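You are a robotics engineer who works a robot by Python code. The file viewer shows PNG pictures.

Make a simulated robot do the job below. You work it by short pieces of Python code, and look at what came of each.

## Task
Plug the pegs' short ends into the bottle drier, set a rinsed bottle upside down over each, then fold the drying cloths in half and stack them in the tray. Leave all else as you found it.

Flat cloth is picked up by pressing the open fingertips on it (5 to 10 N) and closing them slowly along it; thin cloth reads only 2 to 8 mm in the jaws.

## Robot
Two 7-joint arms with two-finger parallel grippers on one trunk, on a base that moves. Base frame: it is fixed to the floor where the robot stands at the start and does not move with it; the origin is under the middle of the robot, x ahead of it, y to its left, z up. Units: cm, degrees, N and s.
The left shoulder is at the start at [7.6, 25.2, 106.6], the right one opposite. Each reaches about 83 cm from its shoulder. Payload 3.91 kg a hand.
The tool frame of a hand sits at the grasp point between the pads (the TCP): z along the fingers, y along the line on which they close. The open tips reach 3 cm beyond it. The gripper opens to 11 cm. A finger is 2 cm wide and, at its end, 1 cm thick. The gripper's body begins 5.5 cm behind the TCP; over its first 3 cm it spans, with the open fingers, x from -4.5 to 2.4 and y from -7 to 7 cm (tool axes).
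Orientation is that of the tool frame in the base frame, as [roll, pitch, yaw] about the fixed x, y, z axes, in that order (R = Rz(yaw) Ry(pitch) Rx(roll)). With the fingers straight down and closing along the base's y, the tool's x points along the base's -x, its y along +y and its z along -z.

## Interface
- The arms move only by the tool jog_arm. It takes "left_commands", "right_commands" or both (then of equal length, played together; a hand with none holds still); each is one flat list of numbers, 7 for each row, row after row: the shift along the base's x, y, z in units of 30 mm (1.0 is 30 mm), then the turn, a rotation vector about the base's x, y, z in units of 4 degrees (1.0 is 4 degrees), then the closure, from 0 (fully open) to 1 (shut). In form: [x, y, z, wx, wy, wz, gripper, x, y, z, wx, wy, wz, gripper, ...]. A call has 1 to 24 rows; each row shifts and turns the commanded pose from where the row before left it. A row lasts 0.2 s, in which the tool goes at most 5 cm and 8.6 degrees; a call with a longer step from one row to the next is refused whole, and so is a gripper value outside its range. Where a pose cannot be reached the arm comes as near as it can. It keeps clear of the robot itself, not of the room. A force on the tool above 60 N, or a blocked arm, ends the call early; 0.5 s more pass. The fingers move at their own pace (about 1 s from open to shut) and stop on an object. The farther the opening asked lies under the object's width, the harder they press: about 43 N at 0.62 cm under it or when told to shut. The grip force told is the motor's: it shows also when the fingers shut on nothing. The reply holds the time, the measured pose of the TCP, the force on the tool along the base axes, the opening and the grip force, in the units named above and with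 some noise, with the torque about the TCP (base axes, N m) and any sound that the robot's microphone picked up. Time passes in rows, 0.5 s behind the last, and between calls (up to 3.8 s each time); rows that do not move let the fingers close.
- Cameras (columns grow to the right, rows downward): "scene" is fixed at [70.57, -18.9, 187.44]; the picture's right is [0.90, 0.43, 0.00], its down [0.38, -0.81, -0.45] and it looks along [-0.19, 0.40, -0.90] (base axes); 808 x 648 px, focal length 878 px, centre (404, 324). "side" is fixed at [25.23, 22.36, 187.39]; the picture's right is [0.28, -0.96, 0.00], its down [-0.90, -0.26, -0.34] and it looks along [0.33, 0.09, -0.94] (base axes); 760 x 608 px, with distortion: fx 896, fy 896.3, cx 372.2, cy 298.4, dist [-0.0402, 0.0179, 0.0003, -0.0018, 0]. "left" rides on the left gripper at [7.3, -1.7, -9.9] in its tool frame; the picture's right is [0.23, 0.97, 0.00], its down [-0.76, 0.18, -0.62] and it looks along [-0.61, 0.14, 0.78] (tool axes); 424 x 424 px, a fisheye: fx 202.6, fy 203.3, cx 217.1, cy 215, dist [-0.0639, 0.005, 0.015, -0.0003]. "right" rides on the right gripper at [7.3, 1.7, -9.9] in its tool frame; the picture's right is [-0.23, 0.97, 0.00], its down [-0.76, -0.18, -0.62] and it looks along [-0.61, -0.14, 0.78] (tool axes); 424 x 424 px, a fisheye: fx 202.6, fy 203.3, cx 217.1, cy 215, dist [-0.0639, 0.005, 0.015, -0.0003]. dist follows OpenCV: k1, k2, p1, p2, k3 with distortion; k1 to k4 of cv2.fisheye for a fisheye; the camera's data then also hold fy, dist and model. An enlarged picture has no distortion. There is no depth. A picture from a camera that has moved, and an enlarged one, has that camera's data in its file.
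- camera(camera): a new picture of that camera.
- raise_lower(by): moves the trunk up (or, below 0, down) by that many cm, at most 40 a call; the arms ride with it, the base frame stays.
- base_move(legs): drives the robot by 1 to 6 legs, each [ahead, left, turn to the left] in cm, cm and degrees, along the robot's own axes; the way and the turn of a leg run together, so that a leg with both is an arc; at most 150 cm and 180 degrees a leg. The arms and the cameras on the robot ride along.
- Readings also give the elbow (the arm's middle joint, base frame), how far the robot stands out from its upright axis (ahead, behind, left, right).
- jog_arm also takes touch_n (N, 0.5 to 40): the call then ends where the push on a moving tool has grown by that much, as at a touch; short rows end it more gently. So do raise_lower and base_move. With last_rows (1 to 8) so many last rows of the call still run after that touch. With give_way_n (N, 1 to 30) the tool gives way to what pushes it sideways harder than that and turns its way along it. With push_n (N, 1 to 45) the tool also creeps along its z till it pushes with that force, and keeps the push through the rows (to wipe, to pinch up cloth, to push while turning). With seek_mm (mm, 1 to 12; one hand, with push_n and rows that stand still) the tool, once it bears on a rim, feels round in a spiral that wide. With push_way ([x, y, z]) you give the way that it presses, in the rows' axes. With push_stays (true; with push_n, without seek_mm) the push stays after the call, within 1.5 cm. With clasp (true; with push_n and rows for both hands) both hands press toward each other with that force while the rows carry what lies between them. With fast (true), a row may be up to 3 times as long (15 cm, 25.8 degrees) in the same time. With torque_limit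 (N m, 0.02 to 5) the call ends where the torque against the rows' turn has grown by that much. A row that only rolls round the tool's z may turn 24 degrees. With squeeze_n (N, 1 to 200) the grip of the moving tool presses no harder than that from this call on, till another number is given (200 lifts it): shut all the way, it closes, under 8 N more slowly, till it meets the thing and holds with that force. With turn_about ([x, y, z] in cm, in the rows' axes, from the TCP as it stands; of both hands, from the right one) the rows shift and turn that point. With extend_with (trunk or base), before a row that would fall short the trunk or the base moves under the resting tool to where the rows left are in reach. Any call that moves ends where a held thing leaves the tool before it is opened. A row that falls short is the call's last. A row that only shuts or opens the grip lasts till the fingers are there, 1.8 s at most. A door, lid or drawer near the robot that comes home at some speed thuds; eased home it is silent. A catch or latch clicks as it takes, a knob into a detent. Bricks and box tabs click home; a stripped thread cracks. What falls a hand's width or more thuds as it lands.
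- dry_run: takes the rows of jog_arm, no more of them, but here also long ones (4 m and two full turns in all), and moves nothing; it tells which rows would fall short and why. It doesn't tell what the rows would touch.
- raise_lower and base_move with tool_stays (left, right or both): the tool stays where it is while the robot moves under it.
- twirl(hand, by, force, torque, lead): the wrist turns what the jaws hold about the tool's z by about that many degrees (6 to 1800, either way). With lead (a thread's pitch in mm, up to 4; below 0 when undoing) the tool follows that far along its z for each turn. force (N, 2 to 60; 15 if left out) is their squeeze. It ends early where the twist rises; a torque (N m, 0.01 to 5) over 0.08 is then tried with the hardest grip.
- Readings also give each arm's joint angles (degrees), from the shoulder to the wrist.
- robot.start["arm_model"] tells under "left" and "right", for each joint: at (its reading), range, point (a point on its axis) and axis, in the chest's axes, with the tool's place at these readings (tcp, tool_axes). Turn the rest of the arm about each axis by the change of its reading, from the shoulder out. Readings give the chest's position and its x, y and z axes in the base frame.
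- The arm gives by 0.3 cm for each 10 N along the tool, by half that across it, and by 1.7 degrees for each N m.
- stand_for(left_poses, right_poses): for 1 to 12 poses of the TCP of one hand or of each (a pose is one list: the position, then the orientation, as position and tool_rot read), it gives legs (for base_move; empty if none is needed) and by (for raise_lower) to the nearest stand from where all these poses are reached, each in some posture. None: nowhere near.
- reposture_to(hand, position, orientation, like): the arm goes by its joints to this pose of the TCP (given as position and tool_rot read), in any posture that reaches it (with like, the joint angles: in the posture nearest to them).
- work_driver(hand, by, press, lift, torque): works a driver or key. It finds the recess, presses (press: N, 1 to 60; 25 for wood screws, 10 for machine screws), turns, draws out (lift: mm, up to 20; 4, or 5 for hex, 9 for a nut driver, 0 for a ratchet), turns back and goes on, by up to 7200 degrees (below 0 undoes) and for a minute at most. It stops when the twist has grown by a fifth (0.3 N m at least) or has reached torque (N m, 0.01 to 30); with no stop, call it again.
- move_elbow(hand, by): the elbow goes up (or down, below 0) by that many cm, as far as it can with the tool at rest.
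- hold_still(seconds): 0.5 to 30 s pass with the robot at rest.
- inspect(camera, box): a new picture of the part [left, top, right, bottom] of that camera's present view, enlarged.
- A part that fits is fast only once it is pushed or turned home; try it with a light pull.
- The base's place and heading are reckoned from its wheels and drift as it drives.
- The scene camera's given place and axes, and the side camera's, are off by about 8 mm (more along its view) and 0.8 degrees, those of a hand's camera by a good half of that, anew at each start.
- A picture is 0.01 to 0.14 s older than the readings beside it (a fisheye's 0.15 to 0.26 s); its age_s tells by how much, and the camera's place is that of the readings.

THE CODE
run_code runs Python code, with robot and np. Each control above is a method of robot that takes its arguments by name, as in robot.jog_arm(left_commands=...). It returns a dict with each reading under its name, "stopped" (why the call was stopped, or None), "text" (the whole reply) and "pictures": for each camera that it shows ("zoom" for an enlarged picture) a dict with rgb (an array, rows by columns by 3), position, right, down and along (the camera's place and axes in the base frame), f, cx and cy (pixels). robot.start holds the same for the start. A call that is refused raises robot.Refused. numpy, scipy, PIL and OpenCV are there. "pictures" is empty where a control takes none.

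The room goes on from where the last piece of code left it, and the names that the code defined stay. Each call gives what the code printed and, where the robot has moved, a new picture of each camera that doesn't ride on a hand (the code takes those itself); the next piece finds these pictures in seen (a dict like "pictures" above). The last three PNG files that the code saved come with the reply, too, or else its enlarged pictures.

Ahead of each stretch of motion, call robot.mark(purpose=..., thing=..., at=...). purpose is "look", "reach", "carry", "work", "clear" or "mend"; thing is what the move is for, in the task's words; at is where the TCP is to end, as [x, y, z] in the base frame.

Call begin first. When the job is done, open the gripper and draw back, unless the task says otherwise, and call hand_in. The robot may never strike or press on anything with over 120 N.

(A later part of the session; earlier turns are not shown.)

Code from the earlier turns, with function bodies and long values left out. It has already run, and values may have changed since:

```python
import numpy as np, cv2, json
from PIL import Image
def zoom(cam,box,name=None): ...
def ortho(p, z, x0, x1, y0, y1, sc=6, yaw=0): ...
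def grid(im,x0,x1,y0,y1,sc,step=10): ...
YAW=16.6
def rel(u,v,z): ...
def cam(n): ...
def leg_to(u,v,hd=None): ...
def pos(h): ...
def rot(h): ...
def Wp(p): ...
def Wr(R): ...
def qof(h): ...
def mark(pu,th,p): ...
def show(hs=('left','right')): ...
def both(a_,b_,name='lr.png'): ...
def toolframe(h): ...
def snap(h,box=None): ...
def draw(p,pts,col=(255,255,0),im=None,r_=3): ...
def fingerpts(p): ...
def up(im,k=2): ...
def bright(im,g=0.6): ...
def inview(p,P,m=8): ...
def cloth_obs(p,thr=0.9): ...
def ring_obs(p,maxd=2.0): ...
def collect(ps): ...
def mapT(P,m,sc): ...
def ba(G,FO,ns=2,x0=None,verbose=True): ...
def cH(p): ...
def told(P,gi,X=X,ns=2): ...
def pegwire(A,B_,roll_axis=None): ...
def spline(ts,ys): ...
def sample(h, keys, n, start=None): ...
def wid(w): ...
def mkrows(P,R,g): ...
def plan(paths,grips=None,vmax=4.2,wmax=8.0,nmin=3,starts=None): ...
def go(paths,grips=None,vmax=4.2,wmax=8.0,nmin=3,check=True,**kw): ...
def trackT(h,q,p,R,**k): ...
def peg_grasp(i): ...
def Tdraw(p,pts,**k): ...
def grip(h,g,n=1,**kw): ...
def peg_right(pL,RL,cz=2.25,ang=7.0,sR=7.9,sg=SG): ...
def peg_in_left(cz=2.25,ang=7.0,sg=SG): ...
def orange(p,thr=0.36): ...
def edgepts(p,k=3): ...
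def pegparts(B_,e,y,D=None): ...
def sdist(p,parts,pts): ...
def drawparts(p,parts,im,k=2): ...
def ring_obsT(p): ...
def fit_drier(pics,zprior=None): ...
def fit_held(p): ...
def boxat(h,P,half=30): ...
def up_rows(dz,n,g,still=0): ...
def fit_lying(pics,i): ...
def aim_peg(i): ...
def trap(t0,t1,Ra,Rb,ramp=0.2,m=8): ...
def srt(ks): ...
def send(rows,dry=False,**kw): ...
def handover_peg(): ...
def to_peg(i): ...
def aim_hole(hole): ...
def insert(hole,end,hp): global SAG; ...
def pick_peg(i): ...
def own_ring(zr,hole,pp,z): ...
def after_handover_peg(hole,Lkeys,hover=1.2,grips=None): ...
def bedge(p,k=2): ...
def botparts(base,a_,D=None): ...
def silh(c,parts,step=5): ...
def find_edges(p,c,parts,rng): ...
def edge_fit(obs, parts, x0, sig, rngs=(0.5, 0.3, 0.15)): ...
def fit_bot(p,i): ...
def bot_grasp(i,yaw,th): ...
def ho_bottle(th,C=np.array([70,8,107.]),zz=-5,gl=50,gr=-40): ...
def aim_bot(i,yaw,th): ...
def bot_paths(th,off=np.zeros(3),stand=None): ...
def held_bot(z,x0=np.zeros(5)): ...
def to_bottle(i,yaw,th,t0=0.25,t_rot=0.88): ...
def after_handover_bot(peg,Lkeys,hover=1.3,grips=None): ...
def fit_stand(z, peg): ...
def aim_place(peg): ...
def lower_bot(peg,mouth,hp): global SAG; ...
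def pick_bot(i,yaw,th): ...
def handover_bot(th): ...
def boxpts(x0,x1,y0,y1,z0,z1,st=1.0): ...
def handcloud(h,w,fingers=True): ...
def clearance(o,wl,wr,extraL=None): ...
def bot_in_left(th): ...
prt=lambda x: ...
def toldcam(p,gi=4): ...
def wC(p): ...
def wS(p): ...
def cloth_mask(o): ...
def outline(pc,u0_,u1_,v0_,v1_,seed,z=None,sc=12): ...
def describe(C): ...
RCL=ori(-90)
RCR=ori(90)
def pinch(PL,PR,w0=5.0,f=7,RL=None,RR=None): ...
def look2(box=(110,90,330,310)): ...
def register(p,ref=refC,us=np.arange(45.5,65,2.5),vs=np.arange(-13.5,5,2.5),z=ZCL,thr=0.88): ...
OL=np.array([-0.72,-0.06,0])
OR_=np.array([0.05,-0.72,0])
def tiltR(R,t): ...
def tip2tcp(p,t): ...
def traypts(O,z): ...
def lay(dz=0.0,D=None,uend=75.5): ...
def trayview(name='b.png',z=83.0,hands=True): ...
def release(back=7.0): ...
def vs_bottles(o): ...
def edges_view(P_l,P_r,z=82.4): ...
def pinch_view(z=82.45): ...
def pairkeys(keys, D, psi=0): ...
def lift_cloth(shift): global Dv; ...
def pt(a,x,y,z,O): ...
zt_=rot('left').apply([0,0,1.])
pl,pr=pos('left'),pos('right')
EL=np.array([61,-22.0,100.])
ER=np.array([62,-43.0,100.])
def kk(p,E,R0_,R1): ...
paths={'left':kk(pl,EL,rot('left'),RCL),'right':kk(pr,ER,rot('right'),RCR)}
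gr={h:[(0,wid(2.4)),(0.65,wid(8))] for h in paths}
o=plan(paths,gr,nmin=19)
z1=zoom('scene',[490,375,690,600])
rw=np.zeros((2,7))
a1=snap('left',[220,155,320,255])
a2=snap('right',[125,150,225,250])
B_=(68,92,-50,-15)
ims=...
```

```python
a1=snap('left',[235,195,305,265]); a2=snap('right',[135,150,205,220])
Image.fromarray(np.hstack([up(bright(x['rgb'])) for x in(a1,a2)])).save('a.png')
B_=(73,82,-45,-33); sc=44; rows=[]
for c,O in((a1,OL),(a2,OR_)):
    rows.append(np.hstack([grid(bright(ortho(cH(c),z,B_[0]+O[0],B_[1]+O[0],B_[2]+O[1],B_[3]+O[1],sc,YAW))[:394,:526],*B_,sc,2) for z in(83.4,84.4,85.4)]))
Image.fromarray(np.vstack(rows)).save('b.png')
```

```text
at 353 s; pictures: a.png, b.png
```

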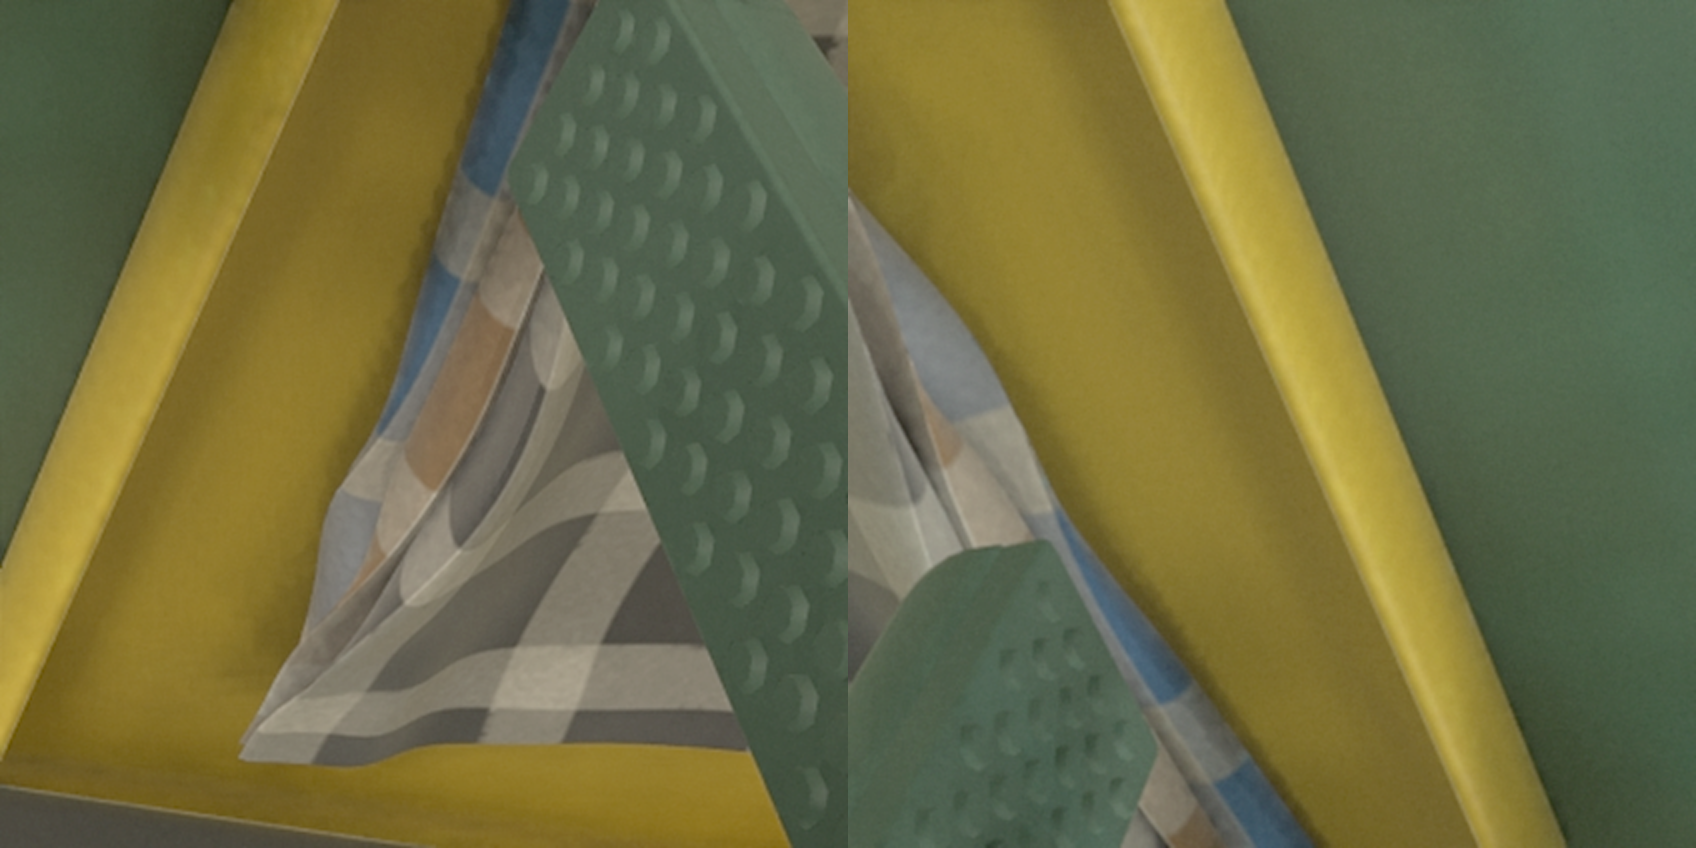

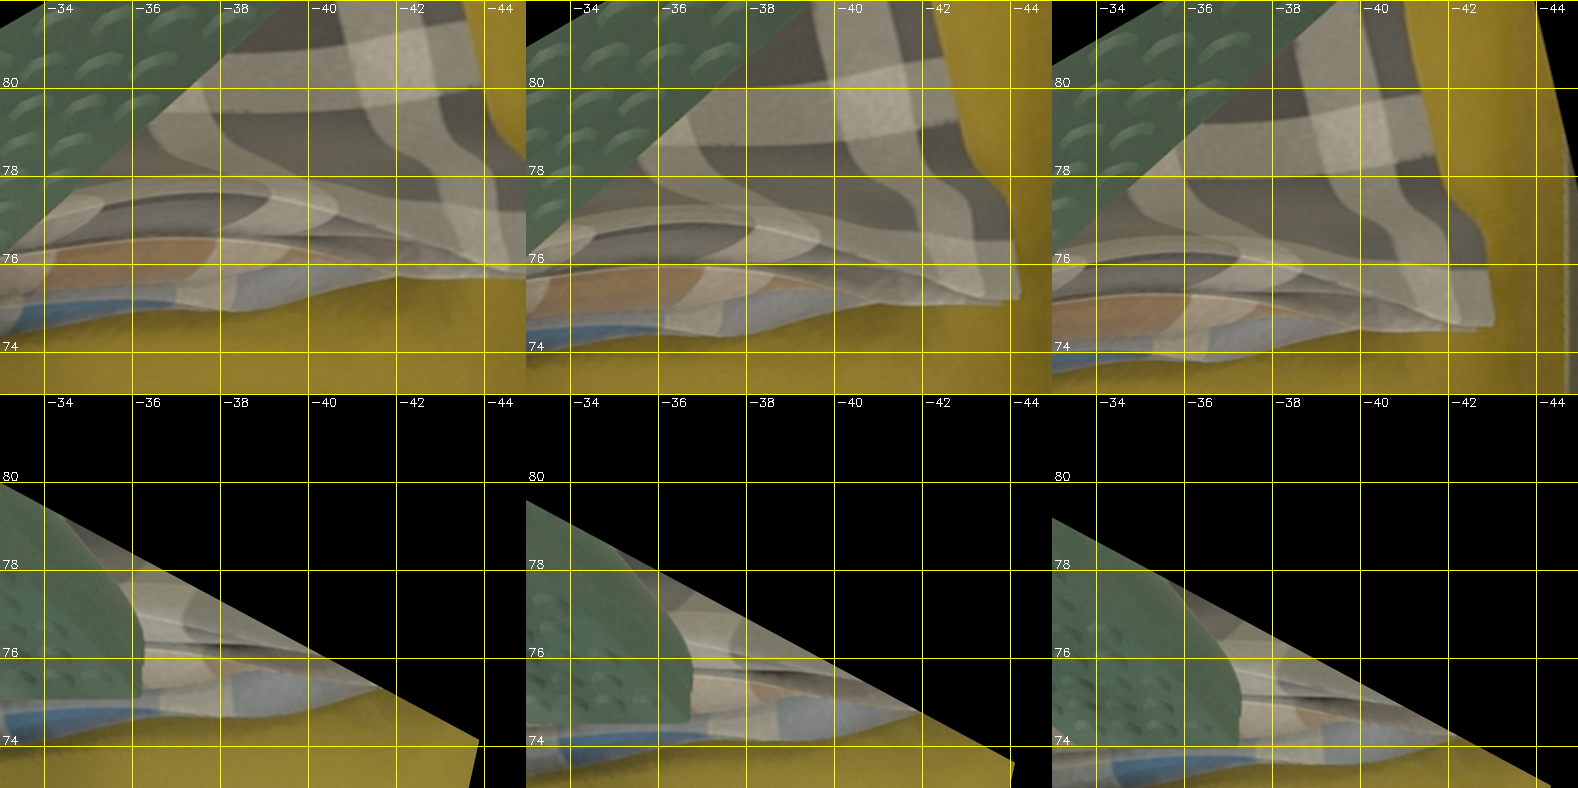

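```python
a1=snap('left'); a2=snap('right'); Image.fromarray(np.hstack([up(bright(x['rgb'])) for x in(a1,a2)])).save('a.png')
a3=snap('left',[270,20,424,174]); a4=snap('right',[90,120,230,260]); Image.fromarray(np.hstack([up(bright(x['rgb'])) for x in(a3,a4)])).save('b.png')
```

```text
at 353 s; pictures: a.png, b.png
```

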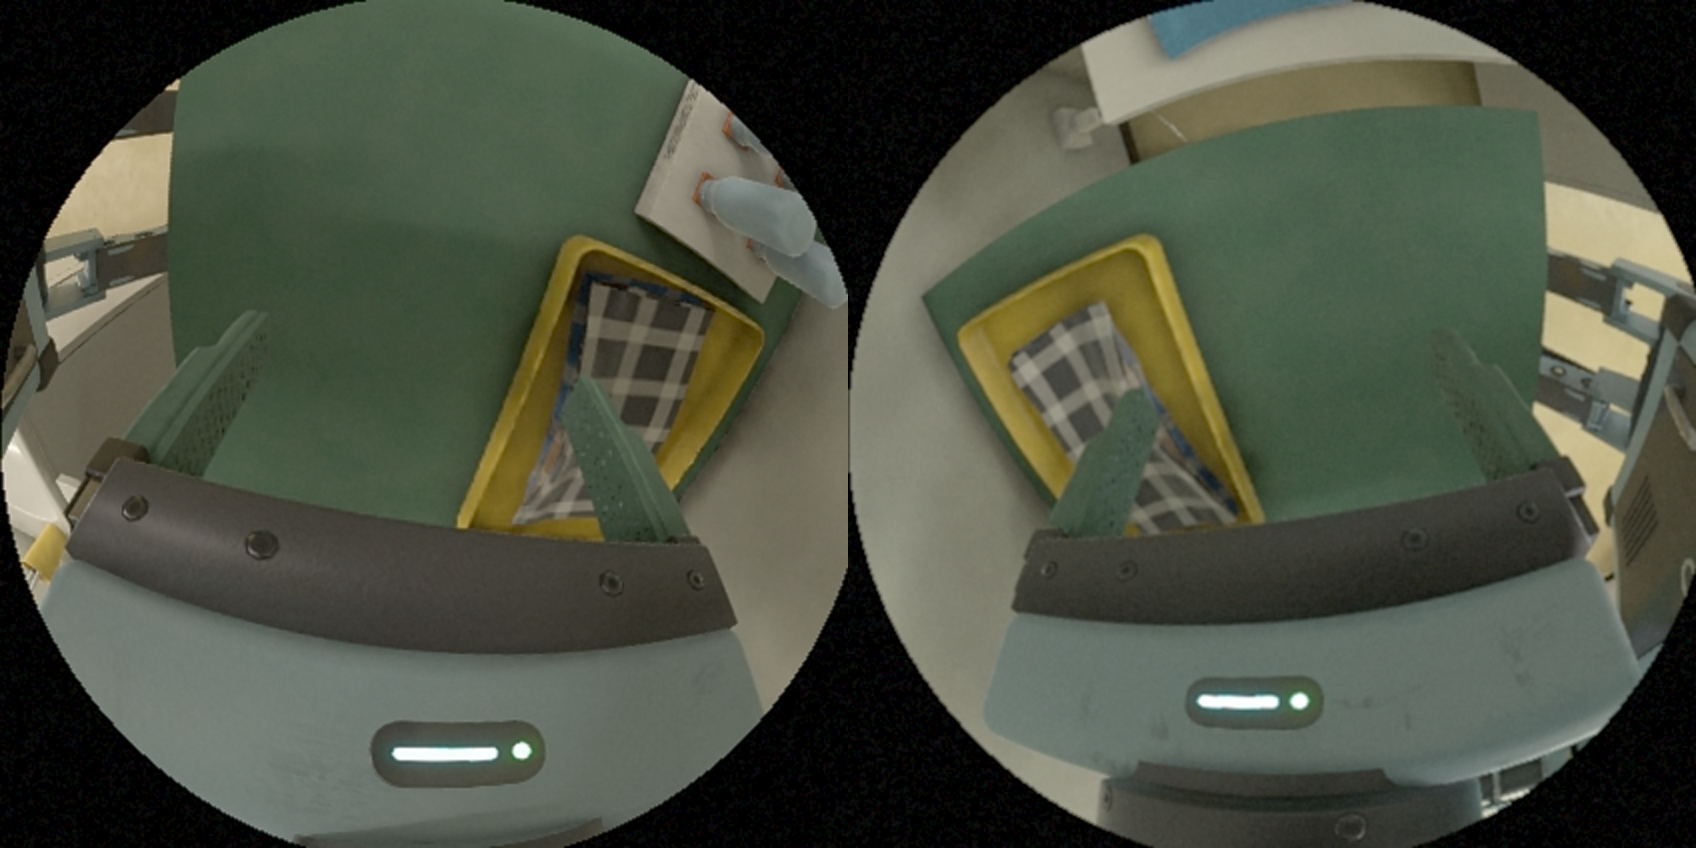

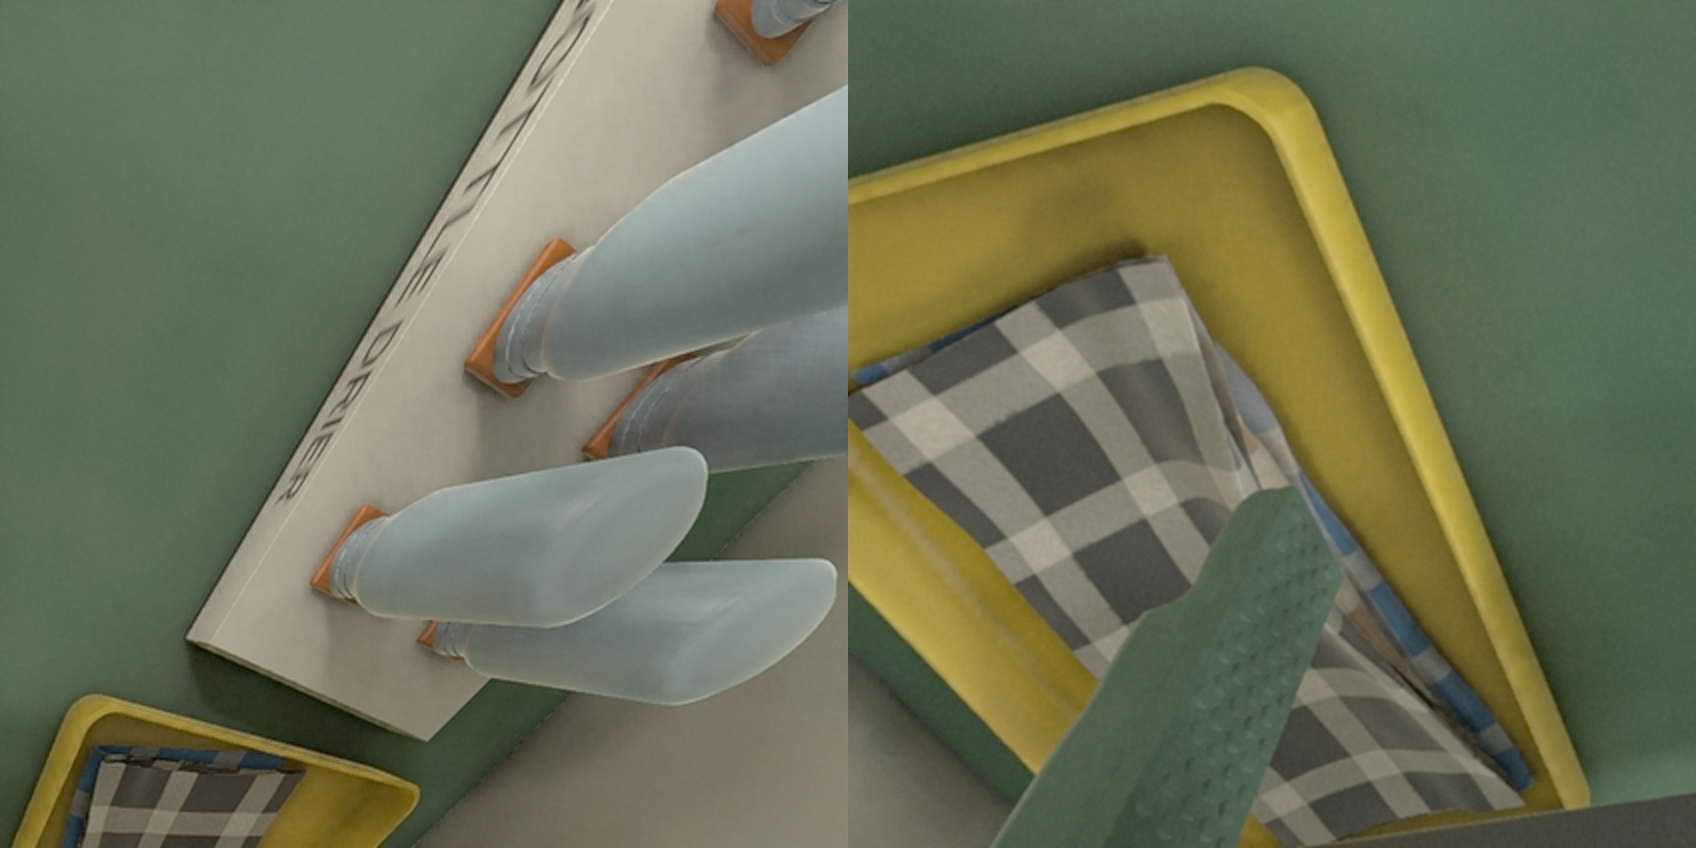

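Request:
hand_in()

```text
Handed in.
```

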